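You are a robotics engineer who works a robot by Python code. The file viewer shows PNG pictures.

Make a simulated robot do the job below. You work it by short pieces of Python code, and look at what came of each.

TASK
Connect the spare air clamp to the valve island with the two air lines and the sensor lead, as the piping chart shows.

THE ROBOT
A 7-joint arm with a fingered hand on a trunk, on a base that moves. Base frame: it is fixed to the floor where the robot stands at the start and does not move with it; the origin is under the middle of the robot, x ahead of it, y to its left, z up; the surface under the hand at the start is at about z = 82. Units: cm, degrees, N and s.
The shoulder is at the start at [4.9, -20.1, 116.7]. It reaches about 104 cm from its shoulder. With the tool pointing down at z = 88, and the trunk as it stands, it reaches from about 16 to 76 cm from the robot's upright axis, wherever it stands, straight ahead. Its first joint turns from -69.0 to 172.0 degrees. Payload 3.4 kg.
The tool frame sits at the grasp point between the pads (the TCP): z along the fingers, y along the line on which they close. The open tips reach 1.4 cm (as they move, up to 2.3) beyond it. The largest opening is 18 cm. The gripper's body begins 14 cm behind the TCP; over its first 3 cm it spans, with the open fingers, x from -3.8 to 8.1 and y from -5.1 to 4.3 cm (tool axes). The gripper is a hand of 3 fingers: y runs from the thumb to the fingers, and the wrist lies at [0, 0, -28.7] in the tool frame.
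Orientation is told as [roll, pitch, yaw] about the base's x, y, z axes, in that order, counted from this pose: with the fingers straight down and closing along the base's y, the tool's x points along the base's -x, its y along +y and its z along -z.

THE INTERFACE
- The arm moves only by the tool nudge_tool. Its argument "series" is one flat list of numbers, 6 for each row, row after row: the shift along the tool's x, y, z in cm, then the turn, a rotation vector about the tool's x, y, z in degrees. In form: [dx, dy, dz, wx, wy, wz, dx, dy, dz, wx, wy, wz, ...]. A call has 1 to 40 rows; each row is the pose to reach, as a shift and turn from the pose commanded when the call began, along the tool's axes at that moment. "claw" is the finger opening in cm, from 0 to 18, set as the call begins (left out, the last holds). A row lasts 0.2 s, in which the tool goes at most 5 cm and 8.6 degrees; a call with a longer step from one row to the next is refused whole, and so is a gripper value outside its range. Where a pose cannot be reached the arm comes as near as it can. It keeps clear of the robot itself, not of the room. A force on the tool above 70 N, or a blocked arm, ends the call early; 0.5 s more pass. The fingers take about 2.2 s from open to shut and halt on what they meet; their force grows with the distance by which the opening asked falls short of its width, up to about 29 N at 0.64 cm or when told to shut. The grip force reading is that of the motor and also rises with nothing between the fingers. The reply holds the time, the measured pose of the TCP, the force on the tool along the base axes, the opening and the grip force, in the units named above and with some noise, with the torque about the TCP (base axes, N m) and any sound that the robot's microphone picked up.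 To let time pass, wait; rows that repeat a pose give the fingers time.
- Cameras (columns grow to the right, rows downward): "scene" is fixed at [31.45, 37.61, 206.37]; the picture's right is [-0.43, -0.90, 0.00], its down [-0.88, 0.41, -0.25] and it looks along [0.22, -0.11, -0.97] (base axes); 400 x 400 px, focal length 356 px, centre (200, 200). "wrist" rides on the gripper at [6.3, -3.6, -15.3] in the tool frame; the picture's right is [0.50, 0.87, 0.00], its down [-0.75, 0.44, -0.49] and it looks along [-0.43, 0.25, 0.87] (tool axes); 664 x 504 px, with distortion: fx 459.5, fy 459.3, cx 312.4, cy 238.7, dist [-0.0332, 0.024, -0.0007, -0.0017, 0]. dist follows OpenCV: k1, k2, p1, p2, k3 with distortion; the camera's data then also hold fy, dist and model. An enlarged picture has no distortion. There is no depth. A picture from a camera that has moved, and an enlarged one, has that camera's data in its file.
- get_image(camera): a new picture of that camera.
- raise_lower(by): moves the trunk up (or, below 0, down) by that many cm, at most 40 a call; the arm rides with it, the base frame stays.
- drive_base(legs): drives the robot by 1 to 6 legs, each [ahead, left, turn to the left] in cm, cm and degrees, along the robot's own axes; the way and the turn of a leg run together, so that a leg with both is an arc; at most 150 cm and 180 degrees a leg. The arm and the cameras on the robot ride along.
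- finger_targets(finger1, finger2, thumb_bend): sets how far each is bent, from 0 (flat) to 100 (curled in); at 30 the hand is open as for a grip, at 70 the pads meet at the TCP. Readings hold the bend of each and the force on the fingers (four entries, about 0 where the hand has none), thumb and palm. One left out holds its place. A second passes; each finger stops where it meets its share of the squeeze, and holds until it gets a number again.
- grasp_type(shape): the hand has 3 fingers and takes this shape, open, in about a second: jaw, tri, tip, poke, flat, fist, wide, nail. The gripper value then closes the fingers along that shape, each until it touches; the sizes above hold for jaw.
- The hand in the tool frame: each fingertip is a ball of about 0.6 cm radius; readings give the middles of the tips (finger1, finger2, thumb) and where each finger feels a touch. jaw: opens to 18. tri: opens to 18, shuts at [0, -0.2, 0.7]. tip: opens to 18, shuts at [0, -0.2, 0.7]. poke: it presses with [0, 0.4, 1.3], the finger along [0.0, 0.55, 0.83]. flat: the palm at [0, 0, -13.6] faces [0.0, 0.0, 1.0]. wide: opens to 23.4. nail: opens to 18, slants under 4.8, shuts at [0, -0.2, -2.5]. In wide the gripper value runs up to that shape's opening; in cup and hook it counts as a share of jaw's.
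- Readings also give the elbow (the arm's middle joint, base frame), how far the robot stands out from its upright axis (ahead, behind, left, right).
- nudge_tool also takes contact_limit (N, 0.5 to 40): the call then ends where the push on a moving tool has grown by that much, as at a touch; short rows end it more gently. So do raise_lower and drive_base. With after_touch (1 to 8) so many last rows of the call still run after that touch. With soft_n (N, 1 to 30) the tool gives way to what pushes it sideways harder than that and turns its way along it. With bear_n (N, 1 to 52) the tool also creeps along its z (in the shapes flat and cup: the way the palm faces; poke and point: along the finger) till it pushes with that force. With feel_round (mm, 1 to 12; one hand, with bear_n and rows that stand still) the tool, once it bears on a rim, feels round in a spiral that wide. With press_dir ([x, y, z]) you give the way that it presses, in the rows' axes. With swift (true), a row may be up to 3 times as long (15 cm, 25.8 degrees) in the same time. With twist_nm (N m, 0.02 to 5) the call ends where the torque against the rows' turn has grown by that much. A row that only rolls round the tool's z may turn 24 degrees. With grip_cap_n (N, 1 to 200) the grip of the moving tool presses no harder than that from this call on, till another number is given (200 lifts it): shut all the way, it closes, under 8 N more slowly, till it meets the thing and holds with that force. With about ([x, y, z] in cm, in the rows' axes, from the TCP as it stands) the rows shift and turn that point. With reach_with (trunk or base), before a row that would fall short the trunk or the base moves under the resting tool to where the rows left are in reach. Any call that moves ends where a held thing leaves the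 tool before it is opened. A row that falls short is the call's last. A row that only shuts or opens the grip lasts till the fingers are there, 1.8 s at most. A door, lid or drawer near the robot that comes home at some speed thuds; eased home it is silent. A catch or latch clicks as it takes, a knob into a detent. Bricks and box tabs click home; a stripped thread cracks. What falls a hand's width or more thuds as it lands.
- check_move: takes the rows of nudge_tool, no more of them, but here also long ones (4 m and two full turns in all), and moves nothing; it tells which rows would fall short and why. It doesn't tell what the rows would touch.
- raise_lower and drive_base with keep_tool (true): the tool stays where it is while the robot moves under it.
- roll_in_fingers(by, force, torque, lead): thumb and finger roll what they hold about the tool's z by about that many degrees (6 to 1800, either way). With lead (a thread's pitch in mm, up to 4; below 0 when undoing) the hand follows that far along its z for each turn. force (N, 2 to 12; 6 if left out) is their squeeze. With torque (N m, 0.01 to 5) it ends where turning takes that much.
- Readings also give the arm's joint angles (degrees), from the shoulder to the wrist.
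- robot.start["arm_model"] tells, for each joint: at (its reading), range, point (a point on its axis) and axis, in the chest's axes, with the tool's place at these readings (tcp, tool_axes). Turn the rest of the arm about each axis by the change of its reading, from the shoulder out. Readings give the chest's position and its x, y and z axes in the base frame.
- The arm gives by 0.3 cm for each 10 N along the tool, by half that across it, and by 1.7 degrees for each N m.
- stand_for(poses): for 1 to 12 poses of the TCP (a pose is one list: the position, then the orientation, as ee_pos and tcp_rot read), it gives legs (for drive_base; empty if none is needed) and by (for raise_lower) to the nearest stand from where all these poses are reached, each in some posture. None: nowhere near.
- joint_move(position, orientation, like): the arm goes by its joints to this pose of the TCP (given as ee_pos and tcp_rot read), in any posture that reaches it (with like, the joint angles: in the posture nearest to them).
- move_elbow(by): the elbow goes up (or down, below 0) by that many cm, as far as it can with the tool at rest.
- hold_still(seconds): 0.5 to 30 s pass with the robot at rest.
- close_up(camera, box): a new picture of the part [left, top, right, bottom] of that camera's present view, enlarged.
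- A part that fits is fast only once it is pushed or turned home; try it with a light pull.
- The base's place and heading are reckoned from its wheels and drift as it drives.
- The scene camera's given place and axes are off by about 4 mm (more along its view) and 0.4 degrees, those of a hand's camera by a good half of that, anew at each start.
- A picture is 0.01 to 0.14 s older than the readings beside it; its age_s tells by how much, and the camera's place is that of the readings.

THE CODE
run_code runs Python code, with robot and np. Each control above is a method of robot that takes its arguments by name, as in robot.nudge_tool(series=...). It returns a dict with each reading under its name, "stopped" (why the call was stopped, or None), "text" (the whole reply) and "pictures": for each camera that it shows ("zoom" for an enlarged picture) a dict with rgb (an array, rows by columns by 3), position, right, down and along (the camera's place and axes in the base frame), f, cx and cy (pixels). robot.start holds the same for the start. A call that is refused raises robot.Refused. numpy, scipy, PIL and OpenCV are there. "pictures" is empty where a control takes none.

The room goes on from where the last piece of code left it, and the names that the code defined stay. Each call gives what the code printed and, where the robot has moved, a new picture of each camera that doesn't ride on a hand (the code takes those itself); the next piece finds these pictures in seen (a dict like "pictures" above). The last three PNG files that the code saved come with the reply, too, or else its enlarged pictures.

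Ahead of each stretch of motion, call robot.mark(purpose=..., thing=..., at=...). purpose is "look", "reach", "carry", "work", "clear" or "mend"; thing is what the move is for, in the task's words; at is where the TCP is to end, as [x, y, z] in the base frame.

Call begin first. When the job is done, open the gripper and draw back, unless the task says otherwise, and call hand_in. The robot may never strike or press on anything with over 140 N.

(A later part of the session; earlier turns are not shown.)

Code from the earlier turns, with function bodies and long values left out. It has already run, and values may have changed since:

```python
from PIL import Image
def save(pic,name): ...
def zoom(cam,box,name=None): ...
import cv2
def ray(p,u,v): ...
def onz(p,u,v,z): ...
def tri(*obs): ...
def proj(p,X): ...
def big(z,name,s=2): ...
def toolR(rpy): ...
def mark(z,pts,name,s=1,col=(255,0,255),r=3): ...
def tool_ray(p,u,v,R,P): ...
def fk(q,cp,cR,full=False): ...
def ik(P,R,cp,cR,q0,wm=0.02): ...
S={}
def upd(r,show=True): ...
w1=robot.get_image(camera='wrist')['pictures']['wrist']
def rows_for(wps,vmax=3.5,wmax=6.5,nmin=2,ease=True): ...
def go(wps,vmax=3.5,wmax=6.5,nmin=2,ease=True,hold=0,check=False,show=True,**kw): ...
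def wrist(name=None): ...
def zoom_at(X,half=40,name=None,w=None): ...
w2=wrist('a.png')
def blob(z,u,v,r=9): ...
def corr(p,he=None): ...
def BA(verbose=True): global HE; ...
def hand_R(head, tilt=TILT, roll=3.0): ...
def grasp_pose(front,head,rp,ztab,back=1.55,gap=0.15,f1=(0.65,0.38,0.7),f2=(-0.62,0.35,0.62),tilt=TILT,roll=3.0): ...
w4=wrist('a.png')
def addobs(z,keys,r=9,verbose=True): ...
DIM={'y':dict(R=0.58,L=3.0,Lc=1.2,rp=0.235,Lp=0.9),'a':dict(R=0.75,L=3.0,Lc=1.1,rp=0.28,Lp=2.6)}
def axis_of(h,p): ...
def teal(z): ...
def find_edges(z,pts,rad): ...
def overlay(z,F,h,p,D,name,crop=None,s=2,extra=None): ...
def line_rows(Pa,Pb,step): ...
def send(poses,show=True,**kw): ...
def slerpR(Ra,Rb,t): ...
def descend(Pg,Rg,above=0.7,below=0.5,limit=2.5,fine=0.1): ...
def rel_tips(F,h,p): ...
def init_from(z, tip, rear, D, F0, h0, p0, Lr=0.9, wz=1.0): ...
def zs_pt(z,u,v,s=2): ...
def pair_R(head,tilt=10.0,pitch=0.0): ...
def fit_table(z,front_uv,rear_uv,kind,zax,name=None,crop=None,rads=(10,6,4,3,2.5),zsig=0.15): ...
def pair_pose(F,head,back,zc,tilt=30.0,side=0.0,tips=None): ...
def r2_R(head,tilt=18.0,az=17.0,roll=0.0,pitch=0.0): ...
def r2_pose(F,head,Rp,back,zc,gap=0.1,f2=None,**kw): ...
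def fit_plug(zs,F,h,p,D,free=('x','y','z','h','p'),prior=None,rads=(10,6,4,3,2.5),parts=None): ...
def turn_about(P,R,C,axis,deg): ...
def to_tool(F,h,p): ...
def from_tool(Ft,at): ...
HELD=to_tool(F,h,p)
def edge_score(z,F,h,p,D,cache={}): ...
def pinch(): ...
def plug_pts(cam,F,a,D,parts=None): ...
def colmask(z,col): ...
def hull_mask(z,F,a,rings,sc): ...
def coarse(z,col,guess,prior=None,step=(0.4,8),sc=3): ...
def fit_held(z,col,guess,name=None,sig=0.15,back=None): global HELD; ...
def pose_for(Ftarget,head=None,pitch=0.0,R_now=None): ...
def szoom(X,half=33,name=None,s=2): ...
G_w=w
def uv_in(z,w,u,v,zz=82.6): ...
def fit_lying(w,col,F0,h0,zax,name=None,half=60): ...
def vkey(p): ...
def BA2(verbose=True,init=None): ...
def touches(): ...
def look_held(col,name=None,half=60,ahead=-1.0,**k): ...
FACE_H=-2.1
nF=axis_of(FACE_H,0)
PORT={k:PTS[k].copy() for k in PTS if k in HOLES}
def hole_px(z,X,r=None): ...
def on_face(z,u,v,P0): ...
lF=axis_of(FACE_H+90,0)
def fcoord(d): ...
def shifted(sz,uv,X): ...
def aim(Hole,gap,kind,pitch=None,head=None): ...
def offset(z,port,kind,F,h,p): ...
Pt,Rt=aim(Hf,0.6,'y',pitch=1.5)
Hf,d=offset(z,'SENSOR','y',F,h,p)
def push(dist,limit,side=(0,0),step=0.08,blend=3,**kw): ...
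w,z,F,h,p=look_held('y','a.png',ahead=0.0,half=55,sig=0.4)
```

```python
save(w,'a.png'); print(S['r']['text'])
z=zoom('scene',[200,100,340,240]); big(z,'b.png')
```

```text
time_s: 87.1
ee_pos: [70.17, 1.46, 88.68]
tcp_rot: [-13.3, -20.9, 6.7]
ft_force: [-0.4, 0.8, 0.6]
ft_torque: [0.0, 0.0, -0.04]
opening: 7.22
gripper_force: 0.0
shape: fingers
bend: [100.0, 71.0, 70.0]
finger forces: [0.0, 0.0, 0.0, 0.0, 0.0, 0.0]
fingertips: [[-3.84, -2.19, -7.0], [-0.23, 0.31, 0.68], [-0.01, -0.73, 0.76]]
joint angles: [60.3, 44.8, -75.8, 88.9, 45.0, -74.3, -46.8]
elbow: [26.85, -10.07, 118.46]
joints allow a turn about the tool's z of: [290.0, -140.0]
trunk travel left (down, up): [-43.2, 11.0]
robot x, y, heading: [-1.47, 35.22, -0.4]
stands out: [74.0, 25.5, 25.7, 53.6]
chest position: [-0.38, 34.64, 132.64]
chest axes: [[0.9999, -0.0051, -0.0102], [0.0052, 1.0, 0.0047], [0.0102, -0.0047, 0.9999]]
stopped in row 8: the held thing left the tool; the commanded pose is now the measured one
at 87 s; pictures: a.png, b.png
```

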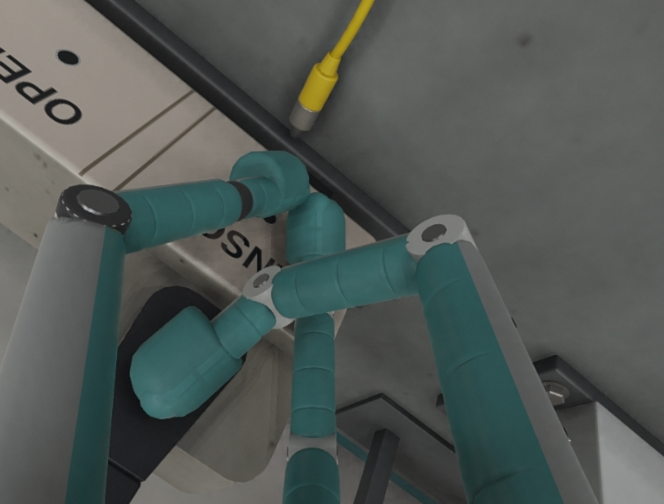

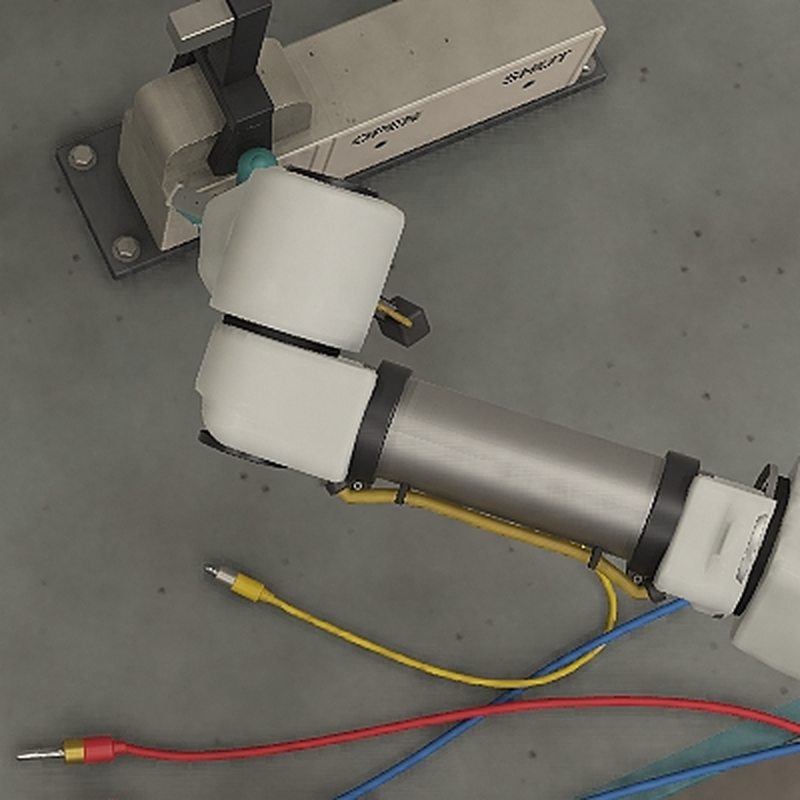

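```python
A=onz(w,302,121,82.6);B=onz(w,326,73,82.6);hd=np.degrees(np.arctan2(*(A-B)[[1,0]]))
Fy,hy,_=fit_lying(w,'y',A,hd,82.6,'a.png')
KW=dict(tilt=26.0,az=5.0,roll=-9.0)
Pg,Rg=r2_pose(Fy,hy,0.59,2.0,82.85,gap=0.0,f2=(-0.23,0.2,0.62),**KW)
robot.mark(purpose='mend',thing='sensor lead plug',at=[float(x) for x in Pg])
print(np.array(S['r']['fingertips'])@Rg.T+Pg)
r=upd(robot.finger_targets(finger1=100,finger2=71,thumb_bend=61))
go([(S['P']+[-1.5,0,-0.5],S['R']),(Pg+[0,0,1.5],Rg)],vmax=1.0,wmax=4,grip_cap_n=2)
w=wrist('b.png');F,h,p=fit_lying(w,'y',Fy,hy,82.6,'c.png')
```

```text
lying [71.91 -0.87 82.53] 6.3 -0.0 {'n': 107, 'med': 0.23, 'sd': array([0.03, 0.  , 0.04, 0.09, 0.33])} | tips [-1.    2.66  5.55 -1.25  1.63  5.62]
[[69.94 -0.61 91.59]
 [69.79  0.19 82.78]
 [69.83 -0.87 82.81]]
t 88.7 P [70.18, 1.46, 88.65] rot [-13.3, -20.9, 6.7] F [-0.9, 0.0, 0.4] T [0.0, 0.01, -0.01] open 7.1 gf 0.1 stopped None
   tips [[-3.84, -2.19, -7.0], [-0.34, 0.2, 0.6], [-0.03, -2.51, 0.78]] bend [100.0, 71.0, 62.0] ff [0.0, 0.0, 0.0, 0.0, 0.1, 0.0] q [60.3, 44.8, -75.8, 88.9, 45.0, -74.2, -46.8]
t 90.9 P [69.37, 0.08, 84.79] rot [-12.2, -24.7, 16.1] F [-0.9, 1.0, 0.3] T [-0.02, -0.02, 0.01] open 7.11 gf 0.1 stopped None
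   tips [[-3.84, -2.19, -7.0], [-0.34, 0.2, 0.6], [-0.04, -2.64, 0.68]] bend [100.0, 71.0, 61.0] ff [0.0, 0.1, 0.0, 0.1, 0.0, 0.0] q [55.1, 49.9, -76.3, 90.2, 42.8, -60.8, -54.4]
lying [71.84 -1.05 82.64] 6.5 -0.1 {'n': 107, 'med': 0.25, 'sd': array([0.03, 0.01, 0.03, 0.06, 0.21])} | tips [-1.77  1.56  1.72 -1.79 -1.27  2.07]
at 91 s; pictures: scene, a.png, b.png, c.png
```

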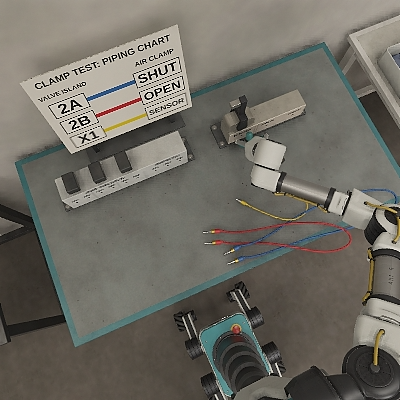

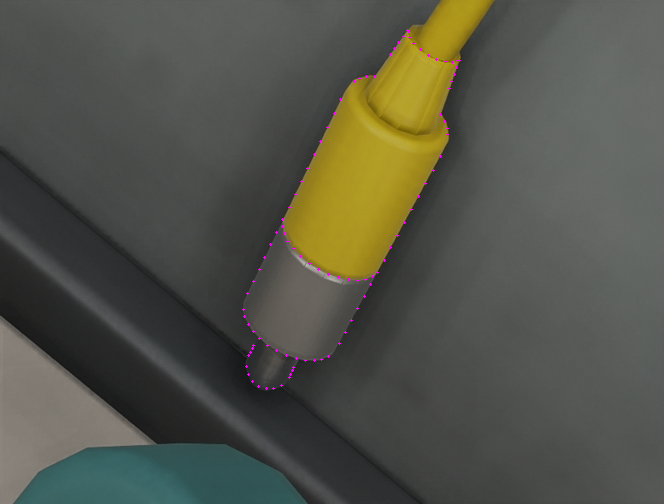

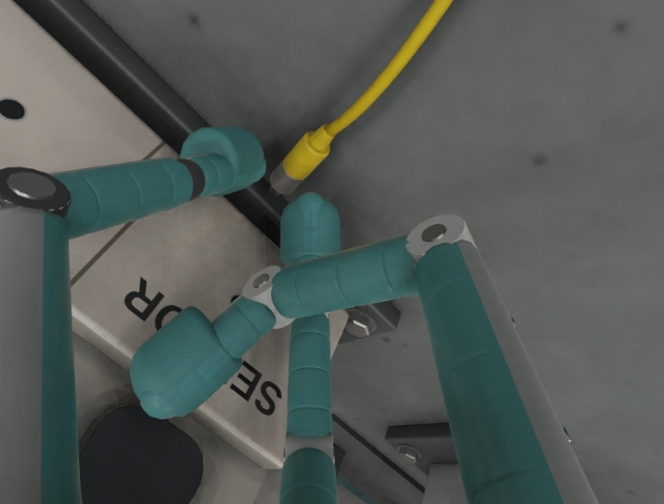

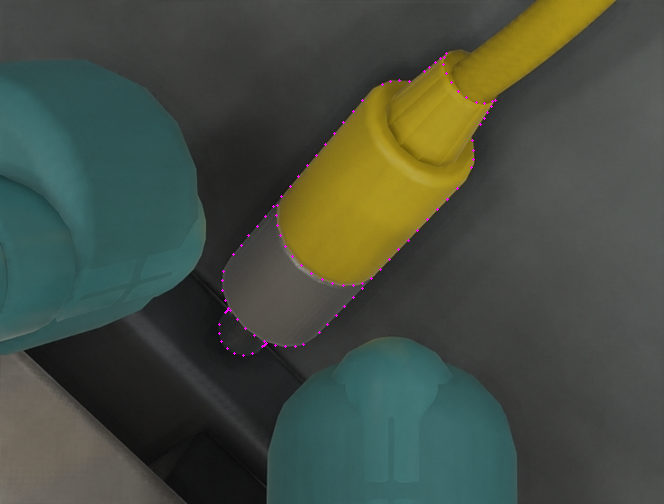

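```python
Fy,hy=F,h
Pg,Rg=r2_pose(Fy,hy,0.59,2.05,Fy[2]+0.42,gap=-0.05,**KW)
robot.mark(purpose='reach',thing='sensor lead plug',at=[float(x) for x in Pg])
send([(q,Rg) for q in [S['P']*0.5+Pg*0.5+[0,0,0.3]]+line_rows(Pg+[0,0,0.8],Pg,0.25)],contact_limit=2.5);touches()
print(rel_tips(Fy,hy,0)[1:].ravel())
r=upd(robot.finger_targets(finger1=100,finger2=71,thumb_bend=70)); print(r.get('mean force'));touches()
r=send([(q,S['R']) for q in line_rows(S['P'],S['P']-[0,0,0.7],0.07)],contact_limit=4.5);touches()
w=wrist();z=zoom_at(Fy-1.0*axis_of(hy,0),60,None,w)
F,h,p=fit_held(z,'y',(Fy,hy,0),'a.png',sig=0.4)
```

```text
t 92.4 P [68.91, -0.31, 83.54] rot [-12.2, -24.7, 16.1] F [0.1, -0.3, -0.5] T [0.0, 0.01, -0.02] open 7.11 gf 0.4 stopped None
   tips [[-3.84, -2.19, -7.0], [-0.34, 0.2, 0.6], [-0.04, -2.64, 0.68]] bend [100.0, 71.0, 61.0] ff [0.0, 0.2, 0.1, 0.0, 0.0, 0.0] q [53.9, 50.0, -76.4, 89.5, 42.1, -59.4, -54.2]
[-2.27  1.23  0.47 -2.29 -1.61  0.82]
t 93.7 P [68.91, -0.32, 83.54] rot [-12.2, -24.7, 16.1] F [0.1, -0.9, 0.4] T [0.01, 0.02, 0.01] open 7.26 gf 0.8 stopped None
   tips [[-3.84, -2.19, -7.0], [-0.34, 0.2, 0.6], [-0.08, -2.11, 0.88]] bend [100.0, 71.0, 65.0] ff [0.0, 0.2, 0.0, 0.0, 0.0, 0.0] q [53.9, 50.0, -76.4, 89.5, 42.1, -59.4, -54.2]
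[-0.07, 0.29, 0.25]
t 96.4 P [69.1, -0.51, 83.37] rot [-12.3, -24.8, 16.1] F [-0.4, -0.6, 2.4] T [-0.01, 0.0, 0.03] open 7.19 gf 2.6 stopped stopped in row 11: the force on the tool changed by as much as was asked; the commanded pose now lies on the row's line, as far along as the tool got
   tips [[-3.84, -2.19, -7.0], [-0.35, 0.35, 0.62], [0.03, -1.71, 0.88]] bend [100.0, 71.0, 66.0] ff [0.0, 2.5, 0.1, 0.0, 2.8, 0.0] q [53.8, 49.8, -76.4, 88.9, 42.0, -59.0, -54.4]
   touch 1 tip [69.62 -0.14 82.9 ] d [ 0.14 -0.48 -0.24]
   touch 2 tip [69.79 -2.25 82.91] d [-0.06  0.55 -0.13]
held: front [71.85 -1.01 82.66] head 5.5 pitch -0.0 {'n': 78, 'med': 0.25, 'sd': array([0.04, 0.01, 0.03, 0.08, 0.24])} | in tool [-1.97 -0.85  1.92] [-0.89 -0.09  0.44] | tips [-2.13  1.08  0.24 -2.17 -1.03  0.25]
at 96 s; pictures: scene, a.png
```

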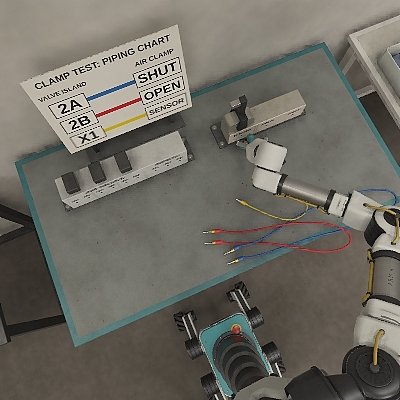

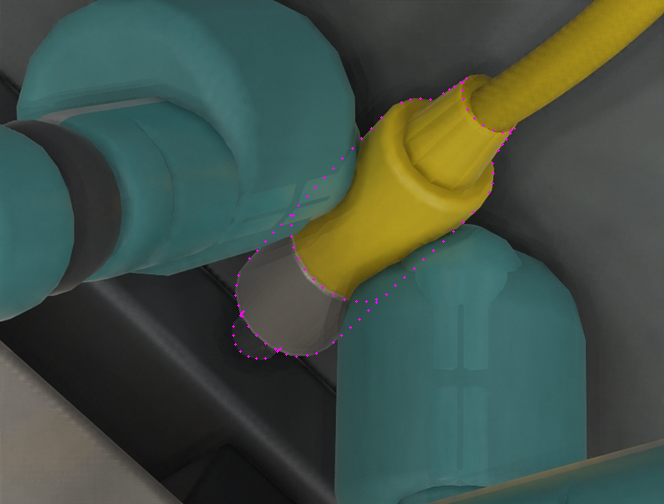

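```python
r=send([(q,S['R']) for q in line_rows(S['P'],S['P']-[0,0,0.5],0.1)]+[(S['P']-[0,0,0.5],S['R'])],grip_cap_n=200,contact_limit=8);touches();print(r.get('mean force'))
r=upd(robot.finger_targets(finger1=100,finger2=71,thumb_bend=71)); print(r.get('mean force'));touches()
w,z,F,h,p=look_held('y','a.png',sig=0.4)
```

```text
t 97.7 P [68.94, -0.54, 83.14] rot [-12.4, -24.9, 16.1] F [-1.7, 0.1, 5.7] T [-0.06, -0.01, -0.02] open 7.19 gf 3.4 stopped None
   tips [[-3.84, -2.19, -7.0], [-0.3, 0.22, 0.42], [0.03, -1.71, 0.88]] bend [100.0, 71.0, 66.0] ff [0.0, 3.8, 0.0, 0.0, 3.8, 0.1] q [53.6, 49.6, -76.4, 88.7, 41.6, -58.9, -54.3]
   touch 1 tip [69.35 -0.29 82.85] d [ 0.18 -0.37 -0.31]
   touch 2 tip [69.63 -2.28 82.68] d [-0.    0.46 -0.05]
None
t 98.6 P [69.03, -0.58, 83.22] rot [-12.4, -25.0, 16.1] F [-1.5, -2.2, 8.8] T [-0.04, -0.04, -0.04] open 7.31 gf 11.6 stopped None
   tips [[-3.84, -2.19, -7.0], [-0.33, 0.38, 0.73], [0.0, -1.35, 0.99]] bend [100.0, 70.0, 69.0] ff [0.0, 10.2, 0.0, 0.0, 12.7, 0.1] q [53.6, 49.7, -76.4, 88.7, 41.6, -58.9, -54.2]
[-0.52, -2.28, 8.12]
   touch 1 tip [69.58 -0.2  82.64] d [-0.04 -0.25 -0.17]
   touch 2 tip [69.73 -1.97 82.61] d [ 0.01  0.2  -0.08]
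held: front [71.84 -0.83 82.59] head 5.0 pitch -0.2 {'n': 73, 'med': 0.23, 'sd': array([0.04, 0.01, 0.03, 0.08, 0.24])} | in tool [-2.11 -0.64  1.86] [-0.89 -0.1   0.45] | tips [-2.19  0.83  0.04 -2.2  -0.95  0.01]
at 99 s; pictures: scene, a.png
```

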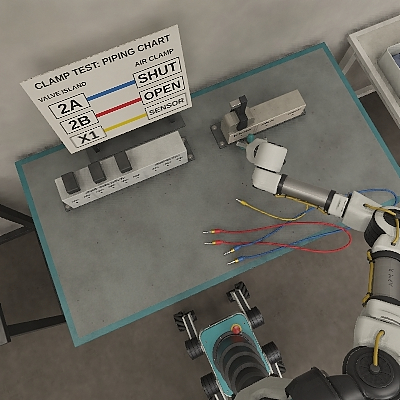

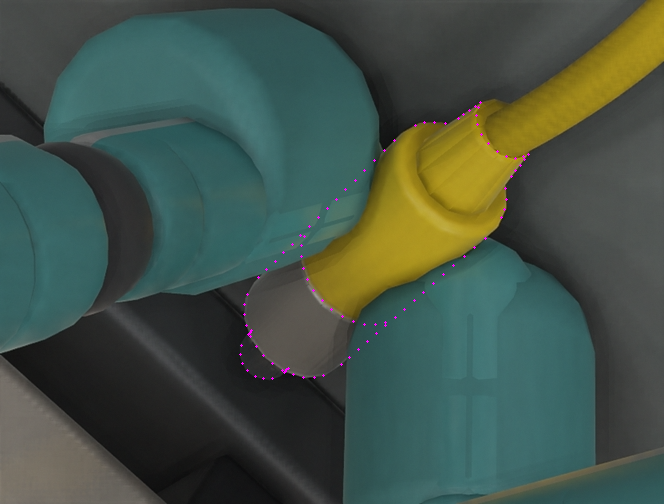

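```python
Pt,Rt=aim(PORT['SENSOR'],1.5,'y',pitch=-1.0)
robot.mark(purpose='carry',thing='sensor lead plug',at=[float(x) for x in Pt+2.4*nF])
go([(S['P']+[-0.15,0,0.9],S['R']),(S['P']+[-1.2,0.4,2.8],slerpR(S['R'],Rt,0.5)),(Pt,Rt)],vmax=0.8,wmax=3);touches()
w,z,F,h,p=look_held('y','a.png',ahead=0.0,half=62,sig=0.4)
Hf,d=offset(z,'SENSOR','y',F,h,p)
sz=szoom(PORT['SENSOR']+[-1,0,0],20,'b.png')
```

```text
t 101.0 P [67.58, 1.54, 88.06] rot [-12.1, -24.0, 9.5] F [-0.1, -0.1, -0.4] T [-0.03, 0.03, -0.01] open 7.31 gf 8.4 stopped None
   tips [[-3.84, -2.19, -7.0], [-0.41, 0.5, 0.71], [-0.07, -1.3, 1.07]] bend [100.0, 70.0, 69.0] ff [0.1, 8.9, 0.1, 0.1, 8.4, 0.1] q [55.7, 50.2, -74.4, 96.7, 41.5, -70.2, -45.5]
   touch 1 tip [68.21  1.99 87.5 ] d [-0.02 -0.41 -0.2 ]
   touch 2 tip [68.2   0.13 87.38] d [-0.16  0.25 -0.01]
held: front [70.32  0.81 87.07] head -4.9 pitch 3.0 {'n': 74, 'med': 0.26, 'sd': array([0.05, 0.01, 0.04, 0.1 , 0.34])} | in tool [-1.96 -0.74  2.16] [-0.9  -0.17  0.39] | tips [-2.17  1.    0.54 -2.04 -0.86  0.42]
hole [72.75  0.6  87.82] px [188.3 357.1] gap 1.54 left -0.09 up 0.72
at 101 s; pictures: scene, a.png, b.png
```

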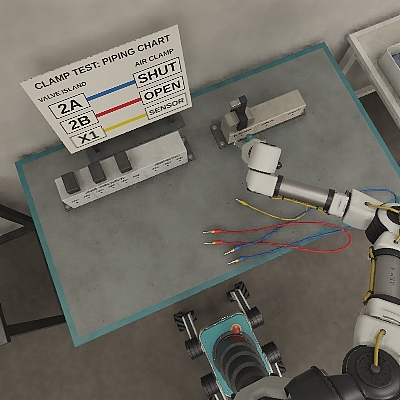

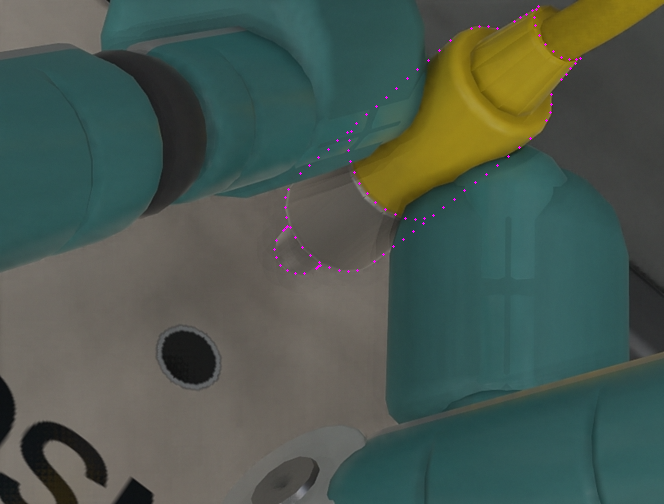

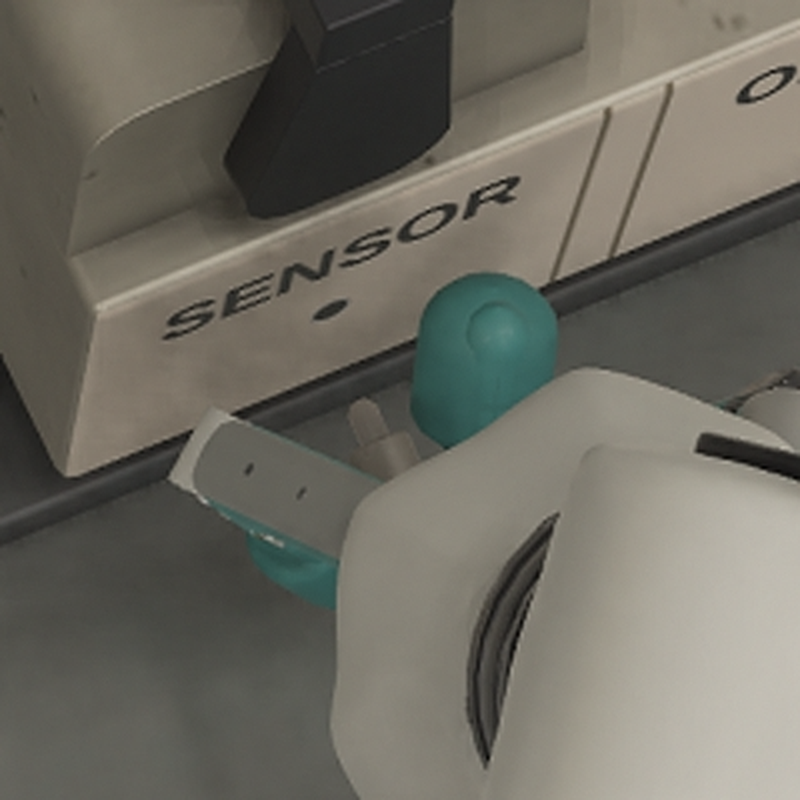

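```python
def scene_check(sz,hole_uv,pin_uv,z,Hf,F,h,p,kind):
    D=DIM[kind];tipc=F+(D['Lp']-D['rp'])*axis_of(h,p)
    q=shifted(sz,blob(sz,*zs_pt(sz,*hole_uv),12),Hf);X,e=tri((q,*zs_pt(sz,*pin_uv)),(z,*proj(z,tipc)[0]))
    print('pin by both - by fit',fcoord(X-tipc),e,'predicted px',proj(q,tipc)*2);return X-tipc
scene_check(sz,(329,309),(364,414),z,Hf,F,h,p,'y')
Pt,Rt=aim(Hf,0.55,'y',pitch=0.5)
go([(Pt,Rt)],vmax=0.5,wmax=2)
w,z,F,h,p=look_held('y','a.png',ahead=-0.2,half=58,sig=0.4)
Hf,d=offset(z,'SENSOR','y',F,h,p)
```

```text
pin by both - by fit [-0.02 -0.01  0.02] [0.01, 0.01] predicted px [[362.34 412.89]]
t 102.3 P [68.43, 1.27, 88.88] rot [-11.7, -21.6, 11.8] F [0.5, -0.9, -0.9] T [-0.02, -0.04, -0.04] open 7.31 gf 8.9 stopped None
   tips [[-3.84, -2.19, -7.0], [-0.41, 0.5, 0.71], [-0.07, -1.3, 1.07]] bend [100.0, 70.0, 69.0] ff [0.0, 8.8, 0.0, 0.0, 8.4, 0.0] q [58.3, 49.1, -74.2, 93.7, 46.2, -71.3, -51.5]
held: front [71.21  0.63 87.88] head -1.9 pitch 0.6 {'n': 75, 'med': 0.3, 'sd': array([0.04, 0.01, 0.03, 0.08, 0.29])} | in tool [-2.04 -0.79  2.09] [-0.91 -0.16  0.39] | tips [-2.22  1.04  0.44 -2.1  -0.82  0.32]
hole [72.75  0.63 87.75] px [239.5 333.1] gap 0.64 left 0.05 up -0.13
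at 102 s; pictures: scene, a.png
```

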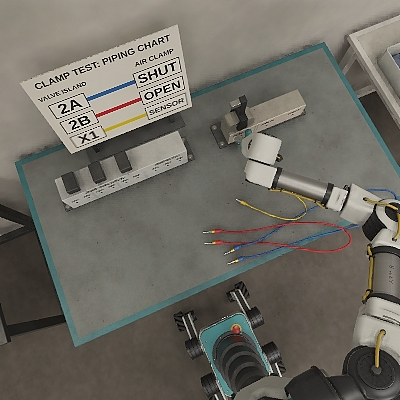

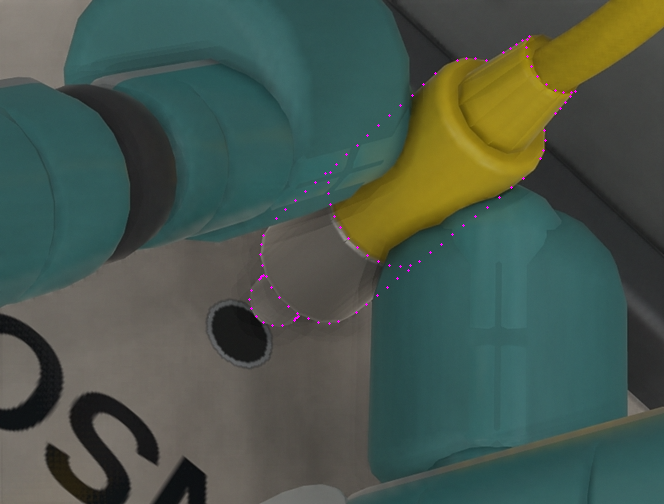

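```python
robot.mark(purpose='work',thing='sensor lead plug into SENSOR',at=[float(x) for x in S['P']+1.6*nF])
r=push(1.8,3.5,side=(0.05,-0.12));touches()
w,z,F,h,p=look_held('y',None,ahead=-0.2,half=55,sig=0.4)
z2=zoom_at(F+0.4*nF,22,'b.png',w);save(z,'a.png')
```

```text
t 105.6 P [69.15, 1.21, 88.94] rot [-11.7, -21.6, 11.9] F [-1.9, -1.3, 0.5] T [0.0, -0.03, -0.02] open 7.31 gf 9.2 stopped stopped in row 14: the force on the tool changed by as much as was asked; the commanded pose now lies on the row's line, as far along as the tool got
   tips [[-3.84, -2.19, -7.0], [-0.33, 0.59, 0.66], [-0.07, -1.3, 1.07]] bend [100.0, 70.0, 69.0] ff [0.1, 9.2, 0.0, 0.1, 8.7, 0.0] q [58.8, 48.0, -74.1, 91.7, 46.6, -71.0, -52.5]
   moved 0.72 mean None []
   touch 1 tip [69.63  1.77 88.35] d [ 0.27 -0.58 -0.28]
   touch 2 tip [69.8  -0.18 88.24] d [-0.17  0.29  0.04]
held: front [71.93  0.69 88.02] head -1.3 pitch 0.3 {'n': 76, 'med': 0.26, 'sd': array([0.03, 0.01, 0.03, 0.08, 0.25])} | in tool [-2.1  -0.69  2.  ] [-0.91 -0.15  0.39] | tips [-2.32  1.02  0.34 -2.11 -0.91  0.22]
at 106 s; pictures: scene, b.png, a.png
```

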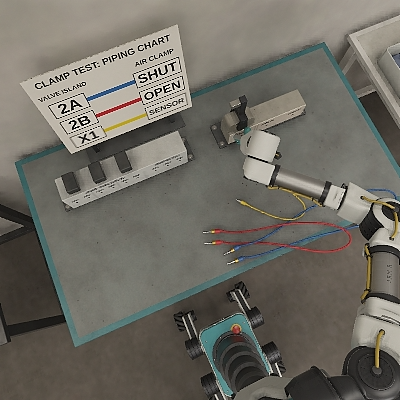

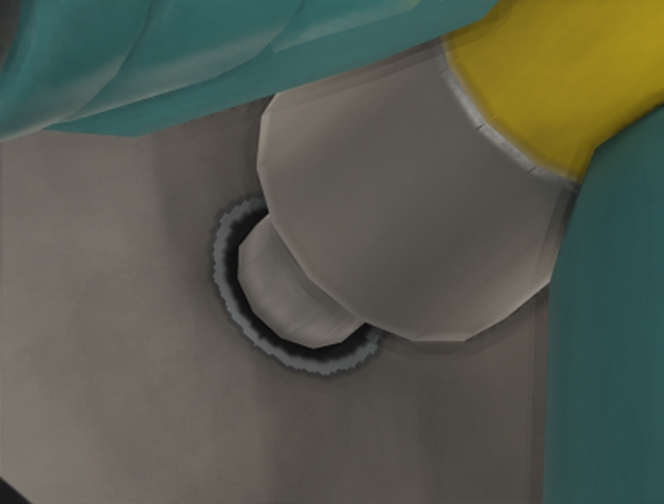

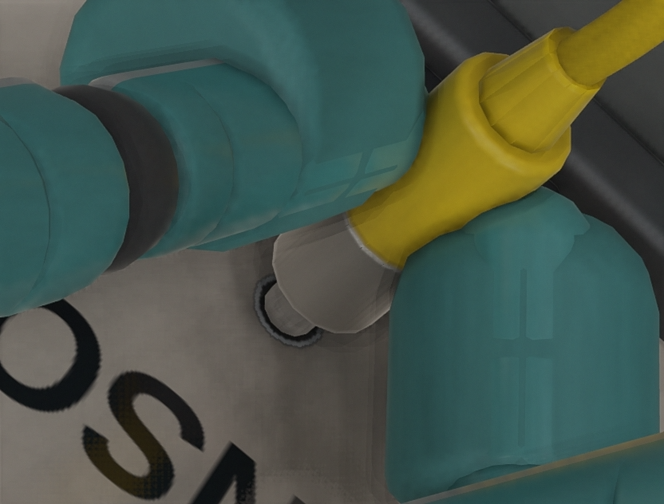

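```python
F_,h_,p_,_,info=fit_plug(z,F,h,p,DIM['y'],rads=(3,2.5),parts=['sidep','sidem','band','front','rearB','rear2','relp','relm','relend']);print(F_,h_,p_,info)
a=axis_of(h_,p_);e1=np.cross(a,[0,0,1]);e2=np.cross(a,e1);ph=np.linspace(0,2*np.pi,40)
im=cv2.resize(np.asarray(z2['rgb']).astype(np.uint8),None,fx=2,fy=2,interpolation=cv2.INTER_CUBIC)
def dots(im,z,X,col,s=2):
    for u,v in proj(z,X): cv2.circle(im,(int(round((u+.5)*s-.5)),int(round((v+.5)*s-.5))),1,col,-1)
for k,X in plug_pts(z2,F_,a,DIM['y']).items(): dots(im,z2,X,(255,0,255))
for s_,col in ((0.6,(0,255,0)),(0.8,(0,200,255))): dots(im,z2,F_+s_*a+0.265*(np.outer(np.cos(ph),e1)+np.outer(np.sin(ph),e2)),col)
Image.fromarray(im[250:850,330:1000]).save('a.png')
print(on_face(z2,296,286,PORT['SENSOR']),F_+0.8*a)
```

```text
[71.95  0.69 88.01] -1.3291845840879462 0.40906727568853346 {'n': 57, 'med': 0.24, 'sd': array([0.04, 0.01, 0.03, 0.1 , 0.3 ])}
[72.75  0.7  87.91] [72.75  0.67 88.02]
at 106 s; pictures: a.png
```

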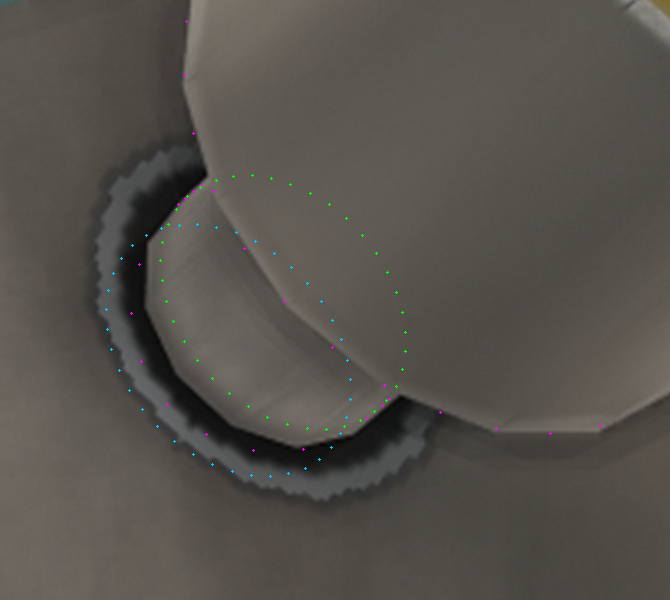

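```python
r=push(1.3,4.5,step=0.05);touches()
w,z,F,h,p=look_held('y',None,ahead=-0.2,half=55,sig=0.4)
z2=zoom_at(F+0.4*nF,22,'b.png',w);save(z,'a.png')
```

```text
t 108.3 P [69.6, 1.2, 88.92] rot [-11.7, -21.4, 11.6] F [-3.8, -1.1, -0.2] T [-0.03, 0.04, -0.02] open 7.31 gf 9.0 stopped stopped in row 11: the force on the tool changed by as much as was asked; the commanded pose now lies on the row's line, as far along as the tool got
   tips [[-3.84, -2.19, -7.0], [-0.33, 0.59, 0.66], [-0.07, -1.3, 1.07]] bend [100.0, 70.0, 69.0] ff [0.0, 8.8, 0.0, 0.0, 9.2, 0.0] q [59.0, 47.5, -74.1, 91.0, 46.9, -71.3, -52.7]
   moved 0.45 mean None []
   touch 1 tip [70.09  1.75 88.33] d [ 0.13 -0.59 -0.19]
   touch 2 tip [70.24 -0.19 88.22] d [-0.09  0.25 -0.04]
held: front [72.04  0.56 88.01] head -1.5 pitch 0.5 {'n': 67, 'med': 0.28, 'sd': array([0.03, 0.01, 0.03, 0.08, 0.25])} | in tool [-1.78 -0.76  1.86] [-0.91 -0.15  0.39] | tips [-1.99  1.14  0.33 -1.78 -0.8   0.22]
at 108 s; pictures: scene, b.png, a.png
```

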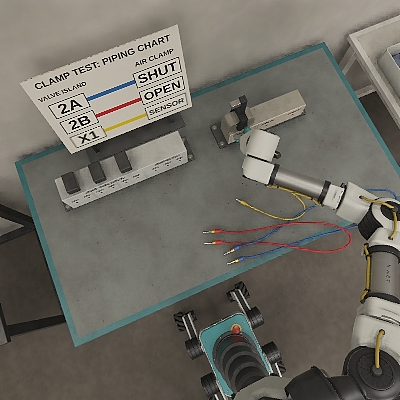

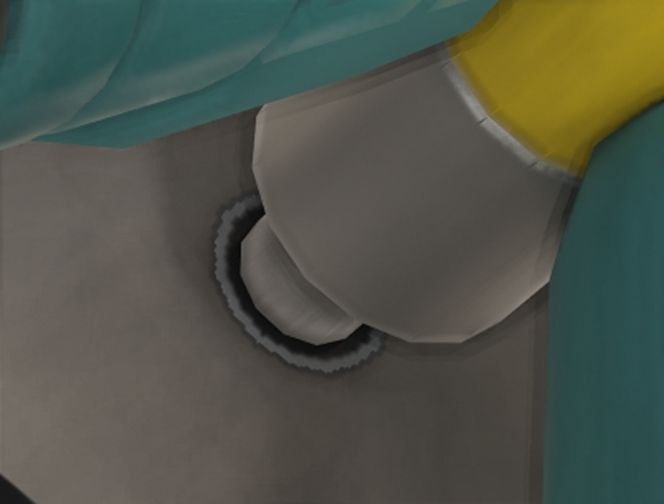

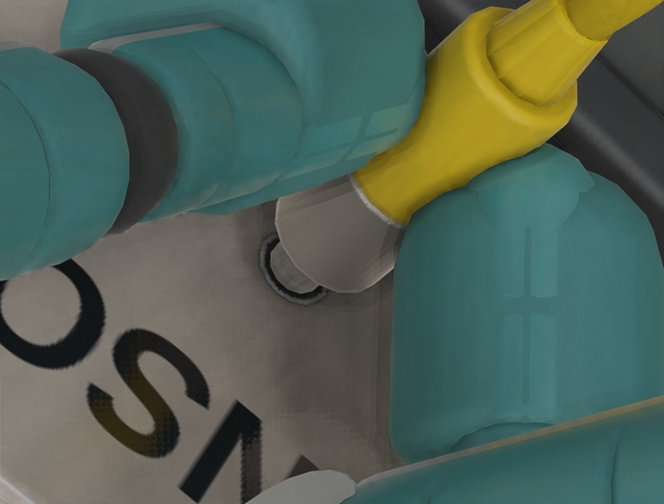

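```python
r=send([(S['P']-d*nF,S['R']) for d in (0.1,0.2)])
r=upd(robot.finger_targets(finger1=100,finger2=72,thumb_bend=70)); print(r.get('mean force'));touches()
w,z,F,h,p=look_held('y','a.png',ahead=-0.4,half=55,sig=0.4)
```

```text
t 108.8 P [69.52, 1.2, 88.92] rot [-11.7, -21.5, 11.6] F [-0.8, -0.3, -0.5] T [0.01, -0.04, 0.01] open 7.31 gf 8.0 stopped None
   tips [[-3.84, -2.19, -7.0], [-0.33, 0.59, 0.66], [-0.07, -1.3, 1.07]] bend [100.0, 70.0, 69.0] ff [0.1, 8.5, 0.0, 0.0, 8.5, 0.1] q [58.9, 47.7, -74.1, 91.3, 46.7, -71.2, -52.6]
t 110.4 P [69.16, 1.19, 88.81] rot [-11.7, -21.4, 11.7] F [0.3, 0.9, -1.5] T [0.01, 0.03, 0.03] open 7.2 gf 16.1 stopped None
   tips [[-3.84, -2.19, -7.0], [-0.57, 0.95, 0.6], [-0.01, -0.69, 0.67]] bend [100.0, 69.0, 70.0] ff [0.1, 16.7, 0.1, 0.1, 14.8, 0.1] q [58.8, 47.9, -74.0, 91.7, 46.8, -71.3, -52.5]
[0.29, -0.01, -0.89]
   touch 1 tip [69.79  2.15 88.29] d [ 0.11 -0.4  -0.32]
   touch 2 tip [69.52  0.44 88.33] d [ 0.16  0.31 -0.25]
held: front [71.89  0.76 87.99] head -12.7 pitch -0.3 {'n': 65, 'med': 0.25, 'sd': array([0.04, 0.01, 0.03, 0.12, 0.27])} | in tool [-2.1  -0.61  1.87] [-0.85 -0.34  0.41] | tips [-2.35  0.89  0.29 -2.24 -0.84  0.34]
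at 111 s; pictures: scene, a.png
```

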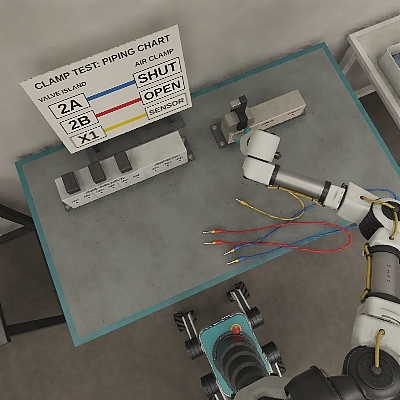

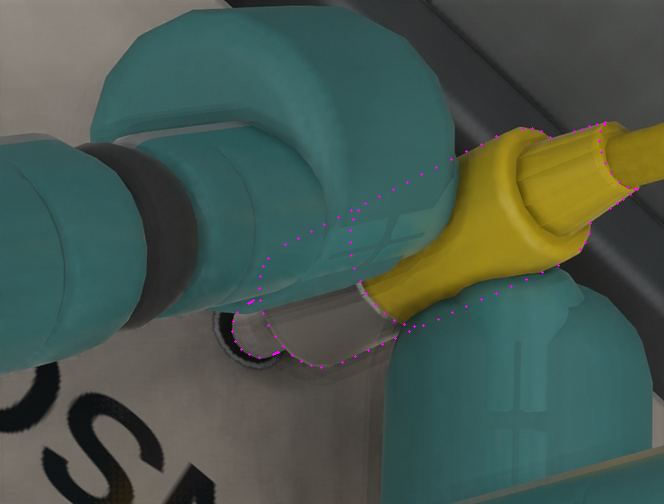

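```python
tipc=F+0.635*axis_of(h,p)
Pn,Rn=turn_about(S['P'],S['R'],tipc,[0,0,1],FACE_H-h)
print('finger1 tip at home',Rn@np.array(S['r']['fingertips'][0])+Pn+0.85*nF)
poses=[]
for t in np.linspace(0,1,7)[1:]:
    P_,R_=turn_about(S['P'],S['R'],tipc,[0,0,1],(FACE_H-h)*t);poses.append((P_+0.12*t*nF,R_))
r=send(poses);touches()
w,z,F,h,p=look_held('y','a.png',ahead=-0.4,half=55,sig=0.4)
```

```text
finger1 tip at home [71.08  0.21 97.01]
t 112.4 P [69.28, 0.51, 89.02] rot [-11.4, -21.4, 22.2] F [-1.7, 1.1, -1.4] T [-0.01, 0.03, 0.01] open 7.2 gf 15.4 stopped None
   tips [[-3.84, -2.19, -7.0], [-0.51, 1.06, 0.63], [0.04, -0.58, 0.71]] bend [100.0, 69.0, 70.0] ff [0.0, 16.3, 0.0, 0.1, 14.5, 0.1] q [59.0, 50.8, -74.0, 91.9, 51.2, -65.9, -65.3]
   touch 1 tip [69.65  1.65 88.44] d [ 0.23 -0.4  -0.29]
   touch 2 tip [69.71 -0.08 88.46] d [ 0.07  0.29 -0.05]
held: front [71.94  0.63 87.81] head -3.2 pitch 0.1 {'n': 60, 'med': 0.23, 'sd': array([0.03, 0.01, 0.03, 0.13, 0.27])} | in tool [-1.89 -0.47  2.18] [-0.84 -0.36  0.41] | tips [-2.34  0.89  0.63 -2.18 -0.83  0.66]
at 112 s; pictures: scene, a.png
```

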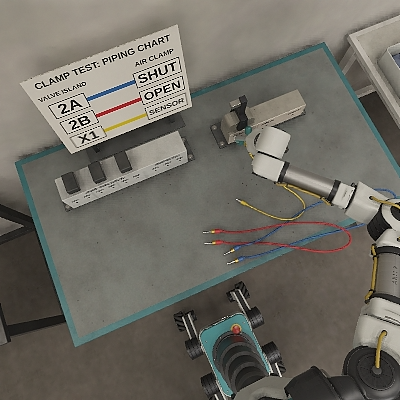

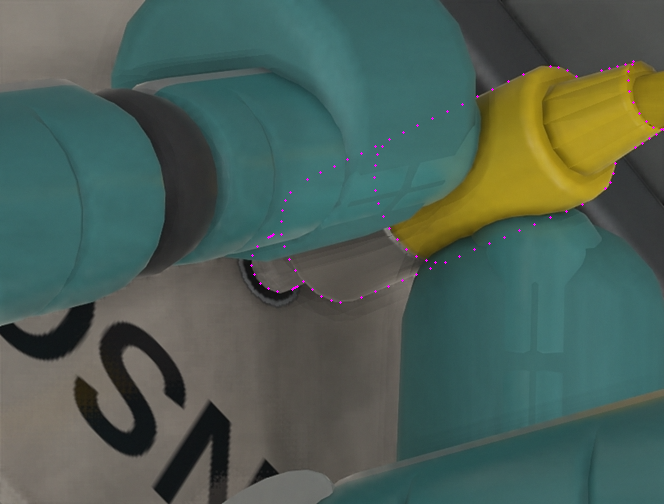

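```python
def camC(z): return np.c_[z['right'],z['down'],z['along']]
print('cam in tool',S['R'].T@(w['position']-S['P']))
print('front in cam',camC(w).T@(F-w['position']),camC(w).T@axis_of(h,p))
CT=np.array([6.3,-3.64,-15.25]);CR=np.array([[0.5,-0.7541,-0.4265],[0.866,0.4354,0.2462],[0,-0.4925,0.8703]])
def nominal_tool(w,X): return CT+CR@(camC(w).T@(X-w['position']))
print('front in tool (nominal mount)',nominal_tool(w,F))
for nm,ww in (('w1',w1),('w2',w2),('w4',w4),('G',G_w)): print(nm,ww['position'])
save(w,'a.png')
```

```text
cam in tool [  6.25  -3.6  -14.99]
front in cam [-1.38 -0.96 19.18] [-0.73  0.28  0.62]
front in tool (nominal mount) [-1.84 -0.53  1.92]
w1 [ 35.25  10.52 139.04]
w2 [ 45.27  -9.77 109.33]
w4 [47.6  -5.87 98.59]
G [51.19 -0.47 99.16]
at 112 s; pictures: a.png
```

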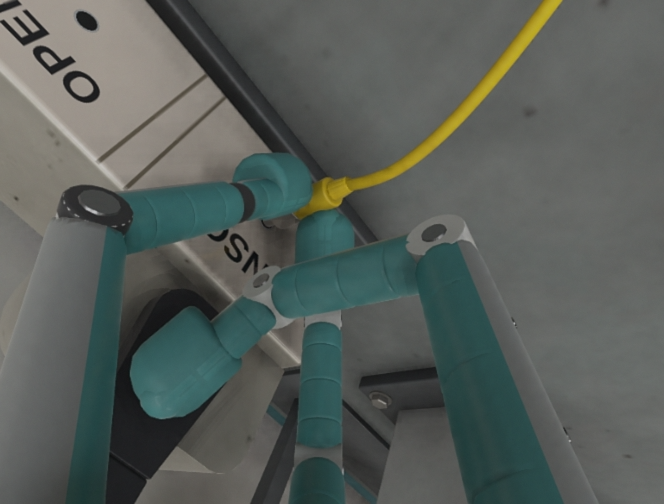

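```python
U_,_,Vt_=np.linalg.svd(CR);CR=U_@Vt_
def wrist(name=None):
    w=robot.get_image(camera='wrist')['pictures']['wrist']
    if name: save(w,name)
    U,_,Vt=np.linalg.svd(camC(w));S['R']=U@Vt@CR.T;S['P']=np.array(w['position'])-S['R']@CT
    return w
w=wrist();HELD=to_tool(F,h,p)
robot.mark(purpose='work',thing='sensor lead plug into SENSOR',at=[float(x) for x in S['P']+0.9*nF])
r=push(1.9,9.0,step=0.07);touches()
w,z,F,h,p=look_held('y',None,ahead=-0.4,half=55,sig=0.4)
z2=zoom_at(F+0.2*nF,22,'b.png',w);save(z,'a.png')
```

```text
t 116.0 P [70.44, 0.6, 89.38] rot [-11.4, -21.6, 22.2] F [-0.3, 2.4, 2.7] T [0.05, -0.01, 0.0] open 7.25 gf 0.0 stopped stopped in row 16: the held thing left the tool; the commanded pose is now the measured one
   tips [[-3.84, -2.19, -7.0], [-0.26, 0.1, 0.6], [0.07, -0.82, 0.78]] bend [100.0, 71.0, 70.0] ff [0.0, 0.0, 0.0, 0.0, 0.0, 0.0] q [59.8, 49.6, -73.8, 89.8, 51.7, -65.9, -66.4]
   moved 1.03 mean None []
held: front [72.51  0.89 86.85] head 7.1 pitch -16.9 {'n': 41, 'med': 0.32, 'sd': array([0.06, 0.03, 0.07, 0.48, 1.14])} | in tool [-0.97  0.19  3.04] [-0.75 -0.12  0.65] | tips [-2.11 -0.02  1.43 -2.13 -1.01  1.3 ]
at 116 s; pictures: scene, b.png, a.png
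```

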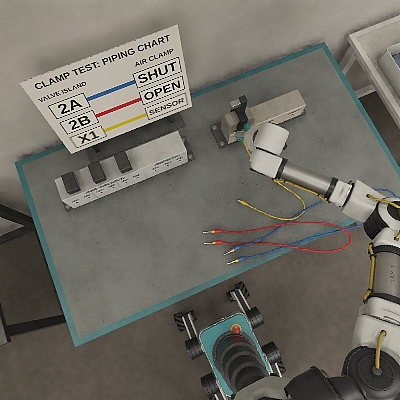

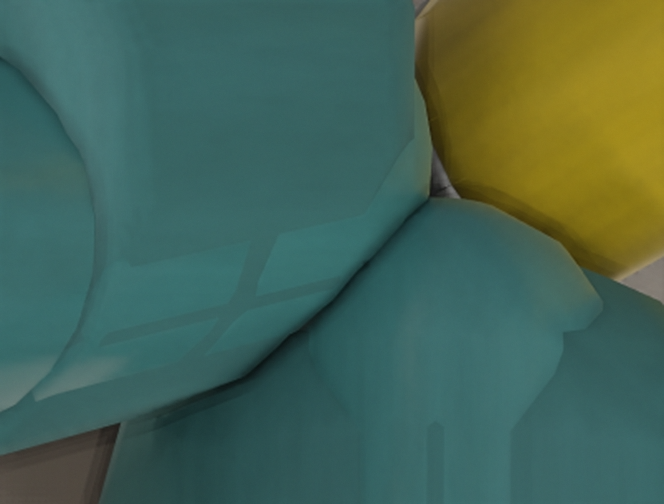

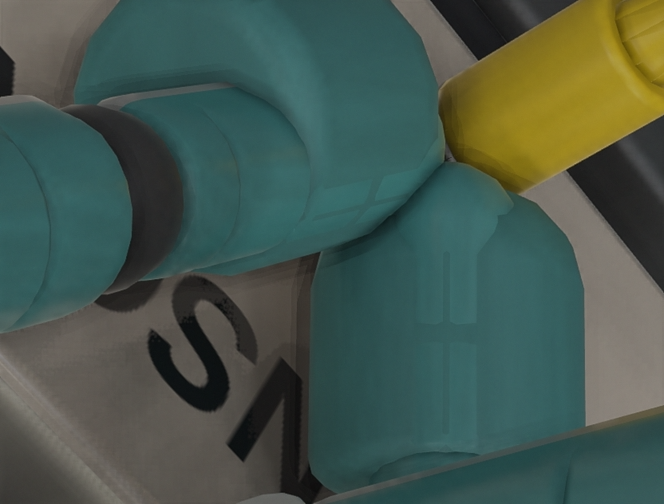

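```python
save(w,'a.png');print(S['r']['text'])
z=zoom_at(PORT['SENSOR']-2*nF,70,'b.png',w)
sz=szoom(PORT['SENSOR']+[-2,0,0],25,'c.png')
```

```text
time_s: 116.0
ee_pos: [70.44, 0.6, 89.38]
tcp_rot: [-11.4, -21.6, 22.2]
ft_force: [-0.3, 2.4, 2.7]
ft_torque: [0.05, -0.01, 0.0]
opening: 7.25
gripper_force: 0.0
shape: fingers
bend: [100.0, 71.0, 70.0]
finger forces: [0.0, 0.0, 0.0, 0.0, 0.0, 0.0]
fingertips: [[-3.84, -2.19, -7.0], [-0.26, 0.1, 0.6], [0.07, -0.82, 0.78]]
joint angles: [59.8, 49.6, -73.8, 89.8, 51.7, -65.9, -66.4]
elbow: [24.84, -12.34, 119.18]
joints allow a turn about the tool's z of: [320.0, -110.0]
trunk travel left (down, up): [-43.2, 11.0]
robot x, y, heading: [-1.47, 35.22, -0.4]
stands out: [73.8, 25.5, 25.7, 55.9]
chest position: [-0.43, 34.71, 132.62]
chest axes: [[0.9999, -0.005, -0.0099], [0.0051, 1.0, 0.0045], [0.0098, -0.0045, 0.9999]]
stopped in row 16: the held thing left the tool; the commanded pose is now the measured one
at 116 s; pictures: a.png, b.png, c.png
```

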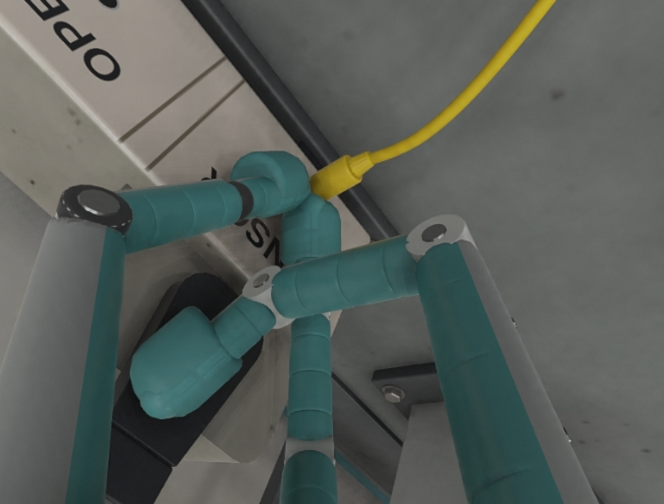

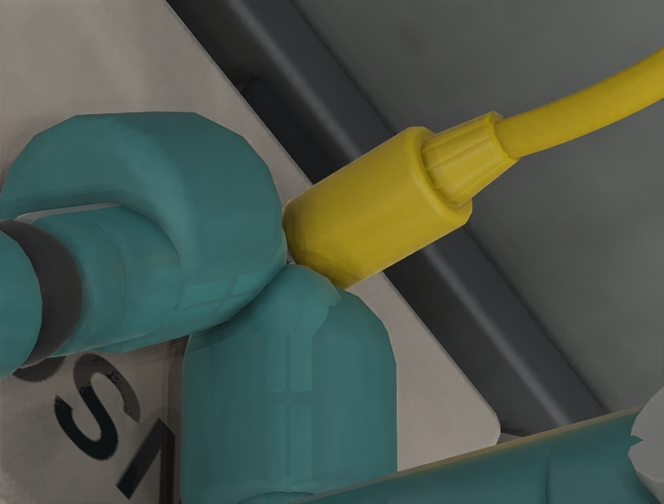

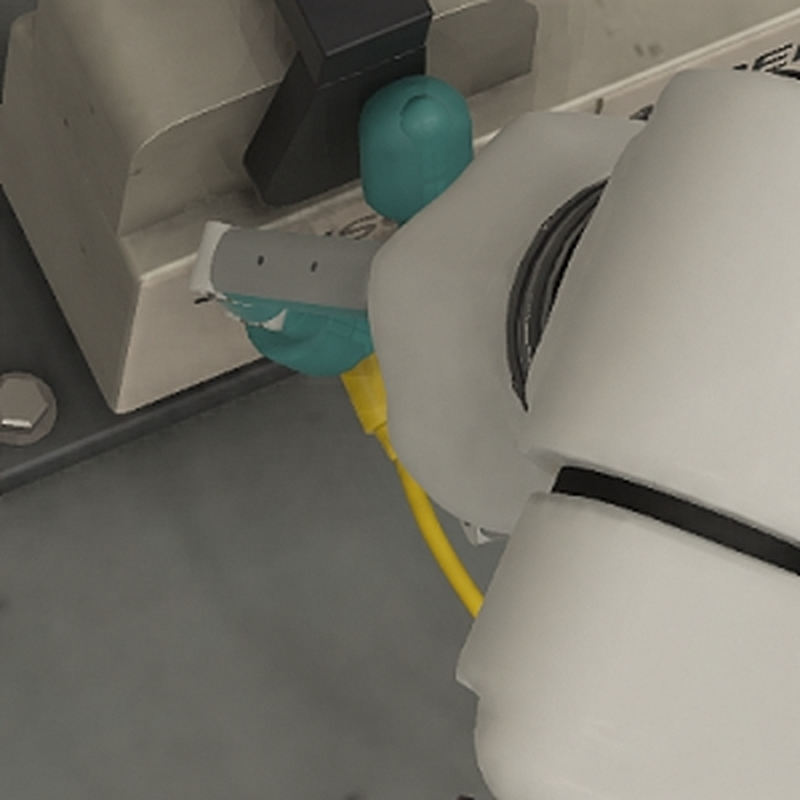

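```python
def fit_free(z,col,guess,name=None,prior=None,step=(0.4,8)):
    D=DIM['y' if col=='y' else 'a']
    g=coarse(z,col,guess,prior,step=step)
    F,h,p,_,info=fit_plug(z,*g,D,rads=(8,5,3,2.5),prior=prior)
    if name: overlay(z,F,h,p,D,name,s=1)
    return F,h,p,info
g=(PORT['SENSOR']-0.6*nF,FACE_H,5.0)
F,h,p,info=fit_free(z,'y',g,'a.png');print(F,h,p,info,'front-port',fcoord(F-PORT['SENSOR']),'tips',rel_tips(F,h,p)[1:].ravel())
def inport(port):
    def prior(F,h,p,D):
        a=axis_of(h,p);d=PORT[port]-F;return list((d-(d@a)*a)/0.04)
    return prior
F,h,p,info=fit_free(z,'y',g,'b.png',prior=inport('SENSOR'));print(F,h,p,info,'front-port',fcoord(F-PORT['SENSOR']))
```

```text
[72.22  0.54 87.83] -1.7828275255829085 8.388712965541165 {'n': 53, 'med': 0.22, 'sd': array([0.03, 0.02, 0.05, 0.28, 0.54])} front-port [-0.53 -0.08 -0.  ] tips [-1.14  0.08  1.18 -1.06 -0.9   1.05]
[72.25  0.57 87.77] -1.6549034463021428 8.307272283230201 {'n': 57, 'med': 0.25, 'sd': array([0.03, 0.02, 0.03, 0.28, 0.55])} front-port [-0.49 -0.05 -0.06]
at 116 s; pictures: a.png, b.png
```

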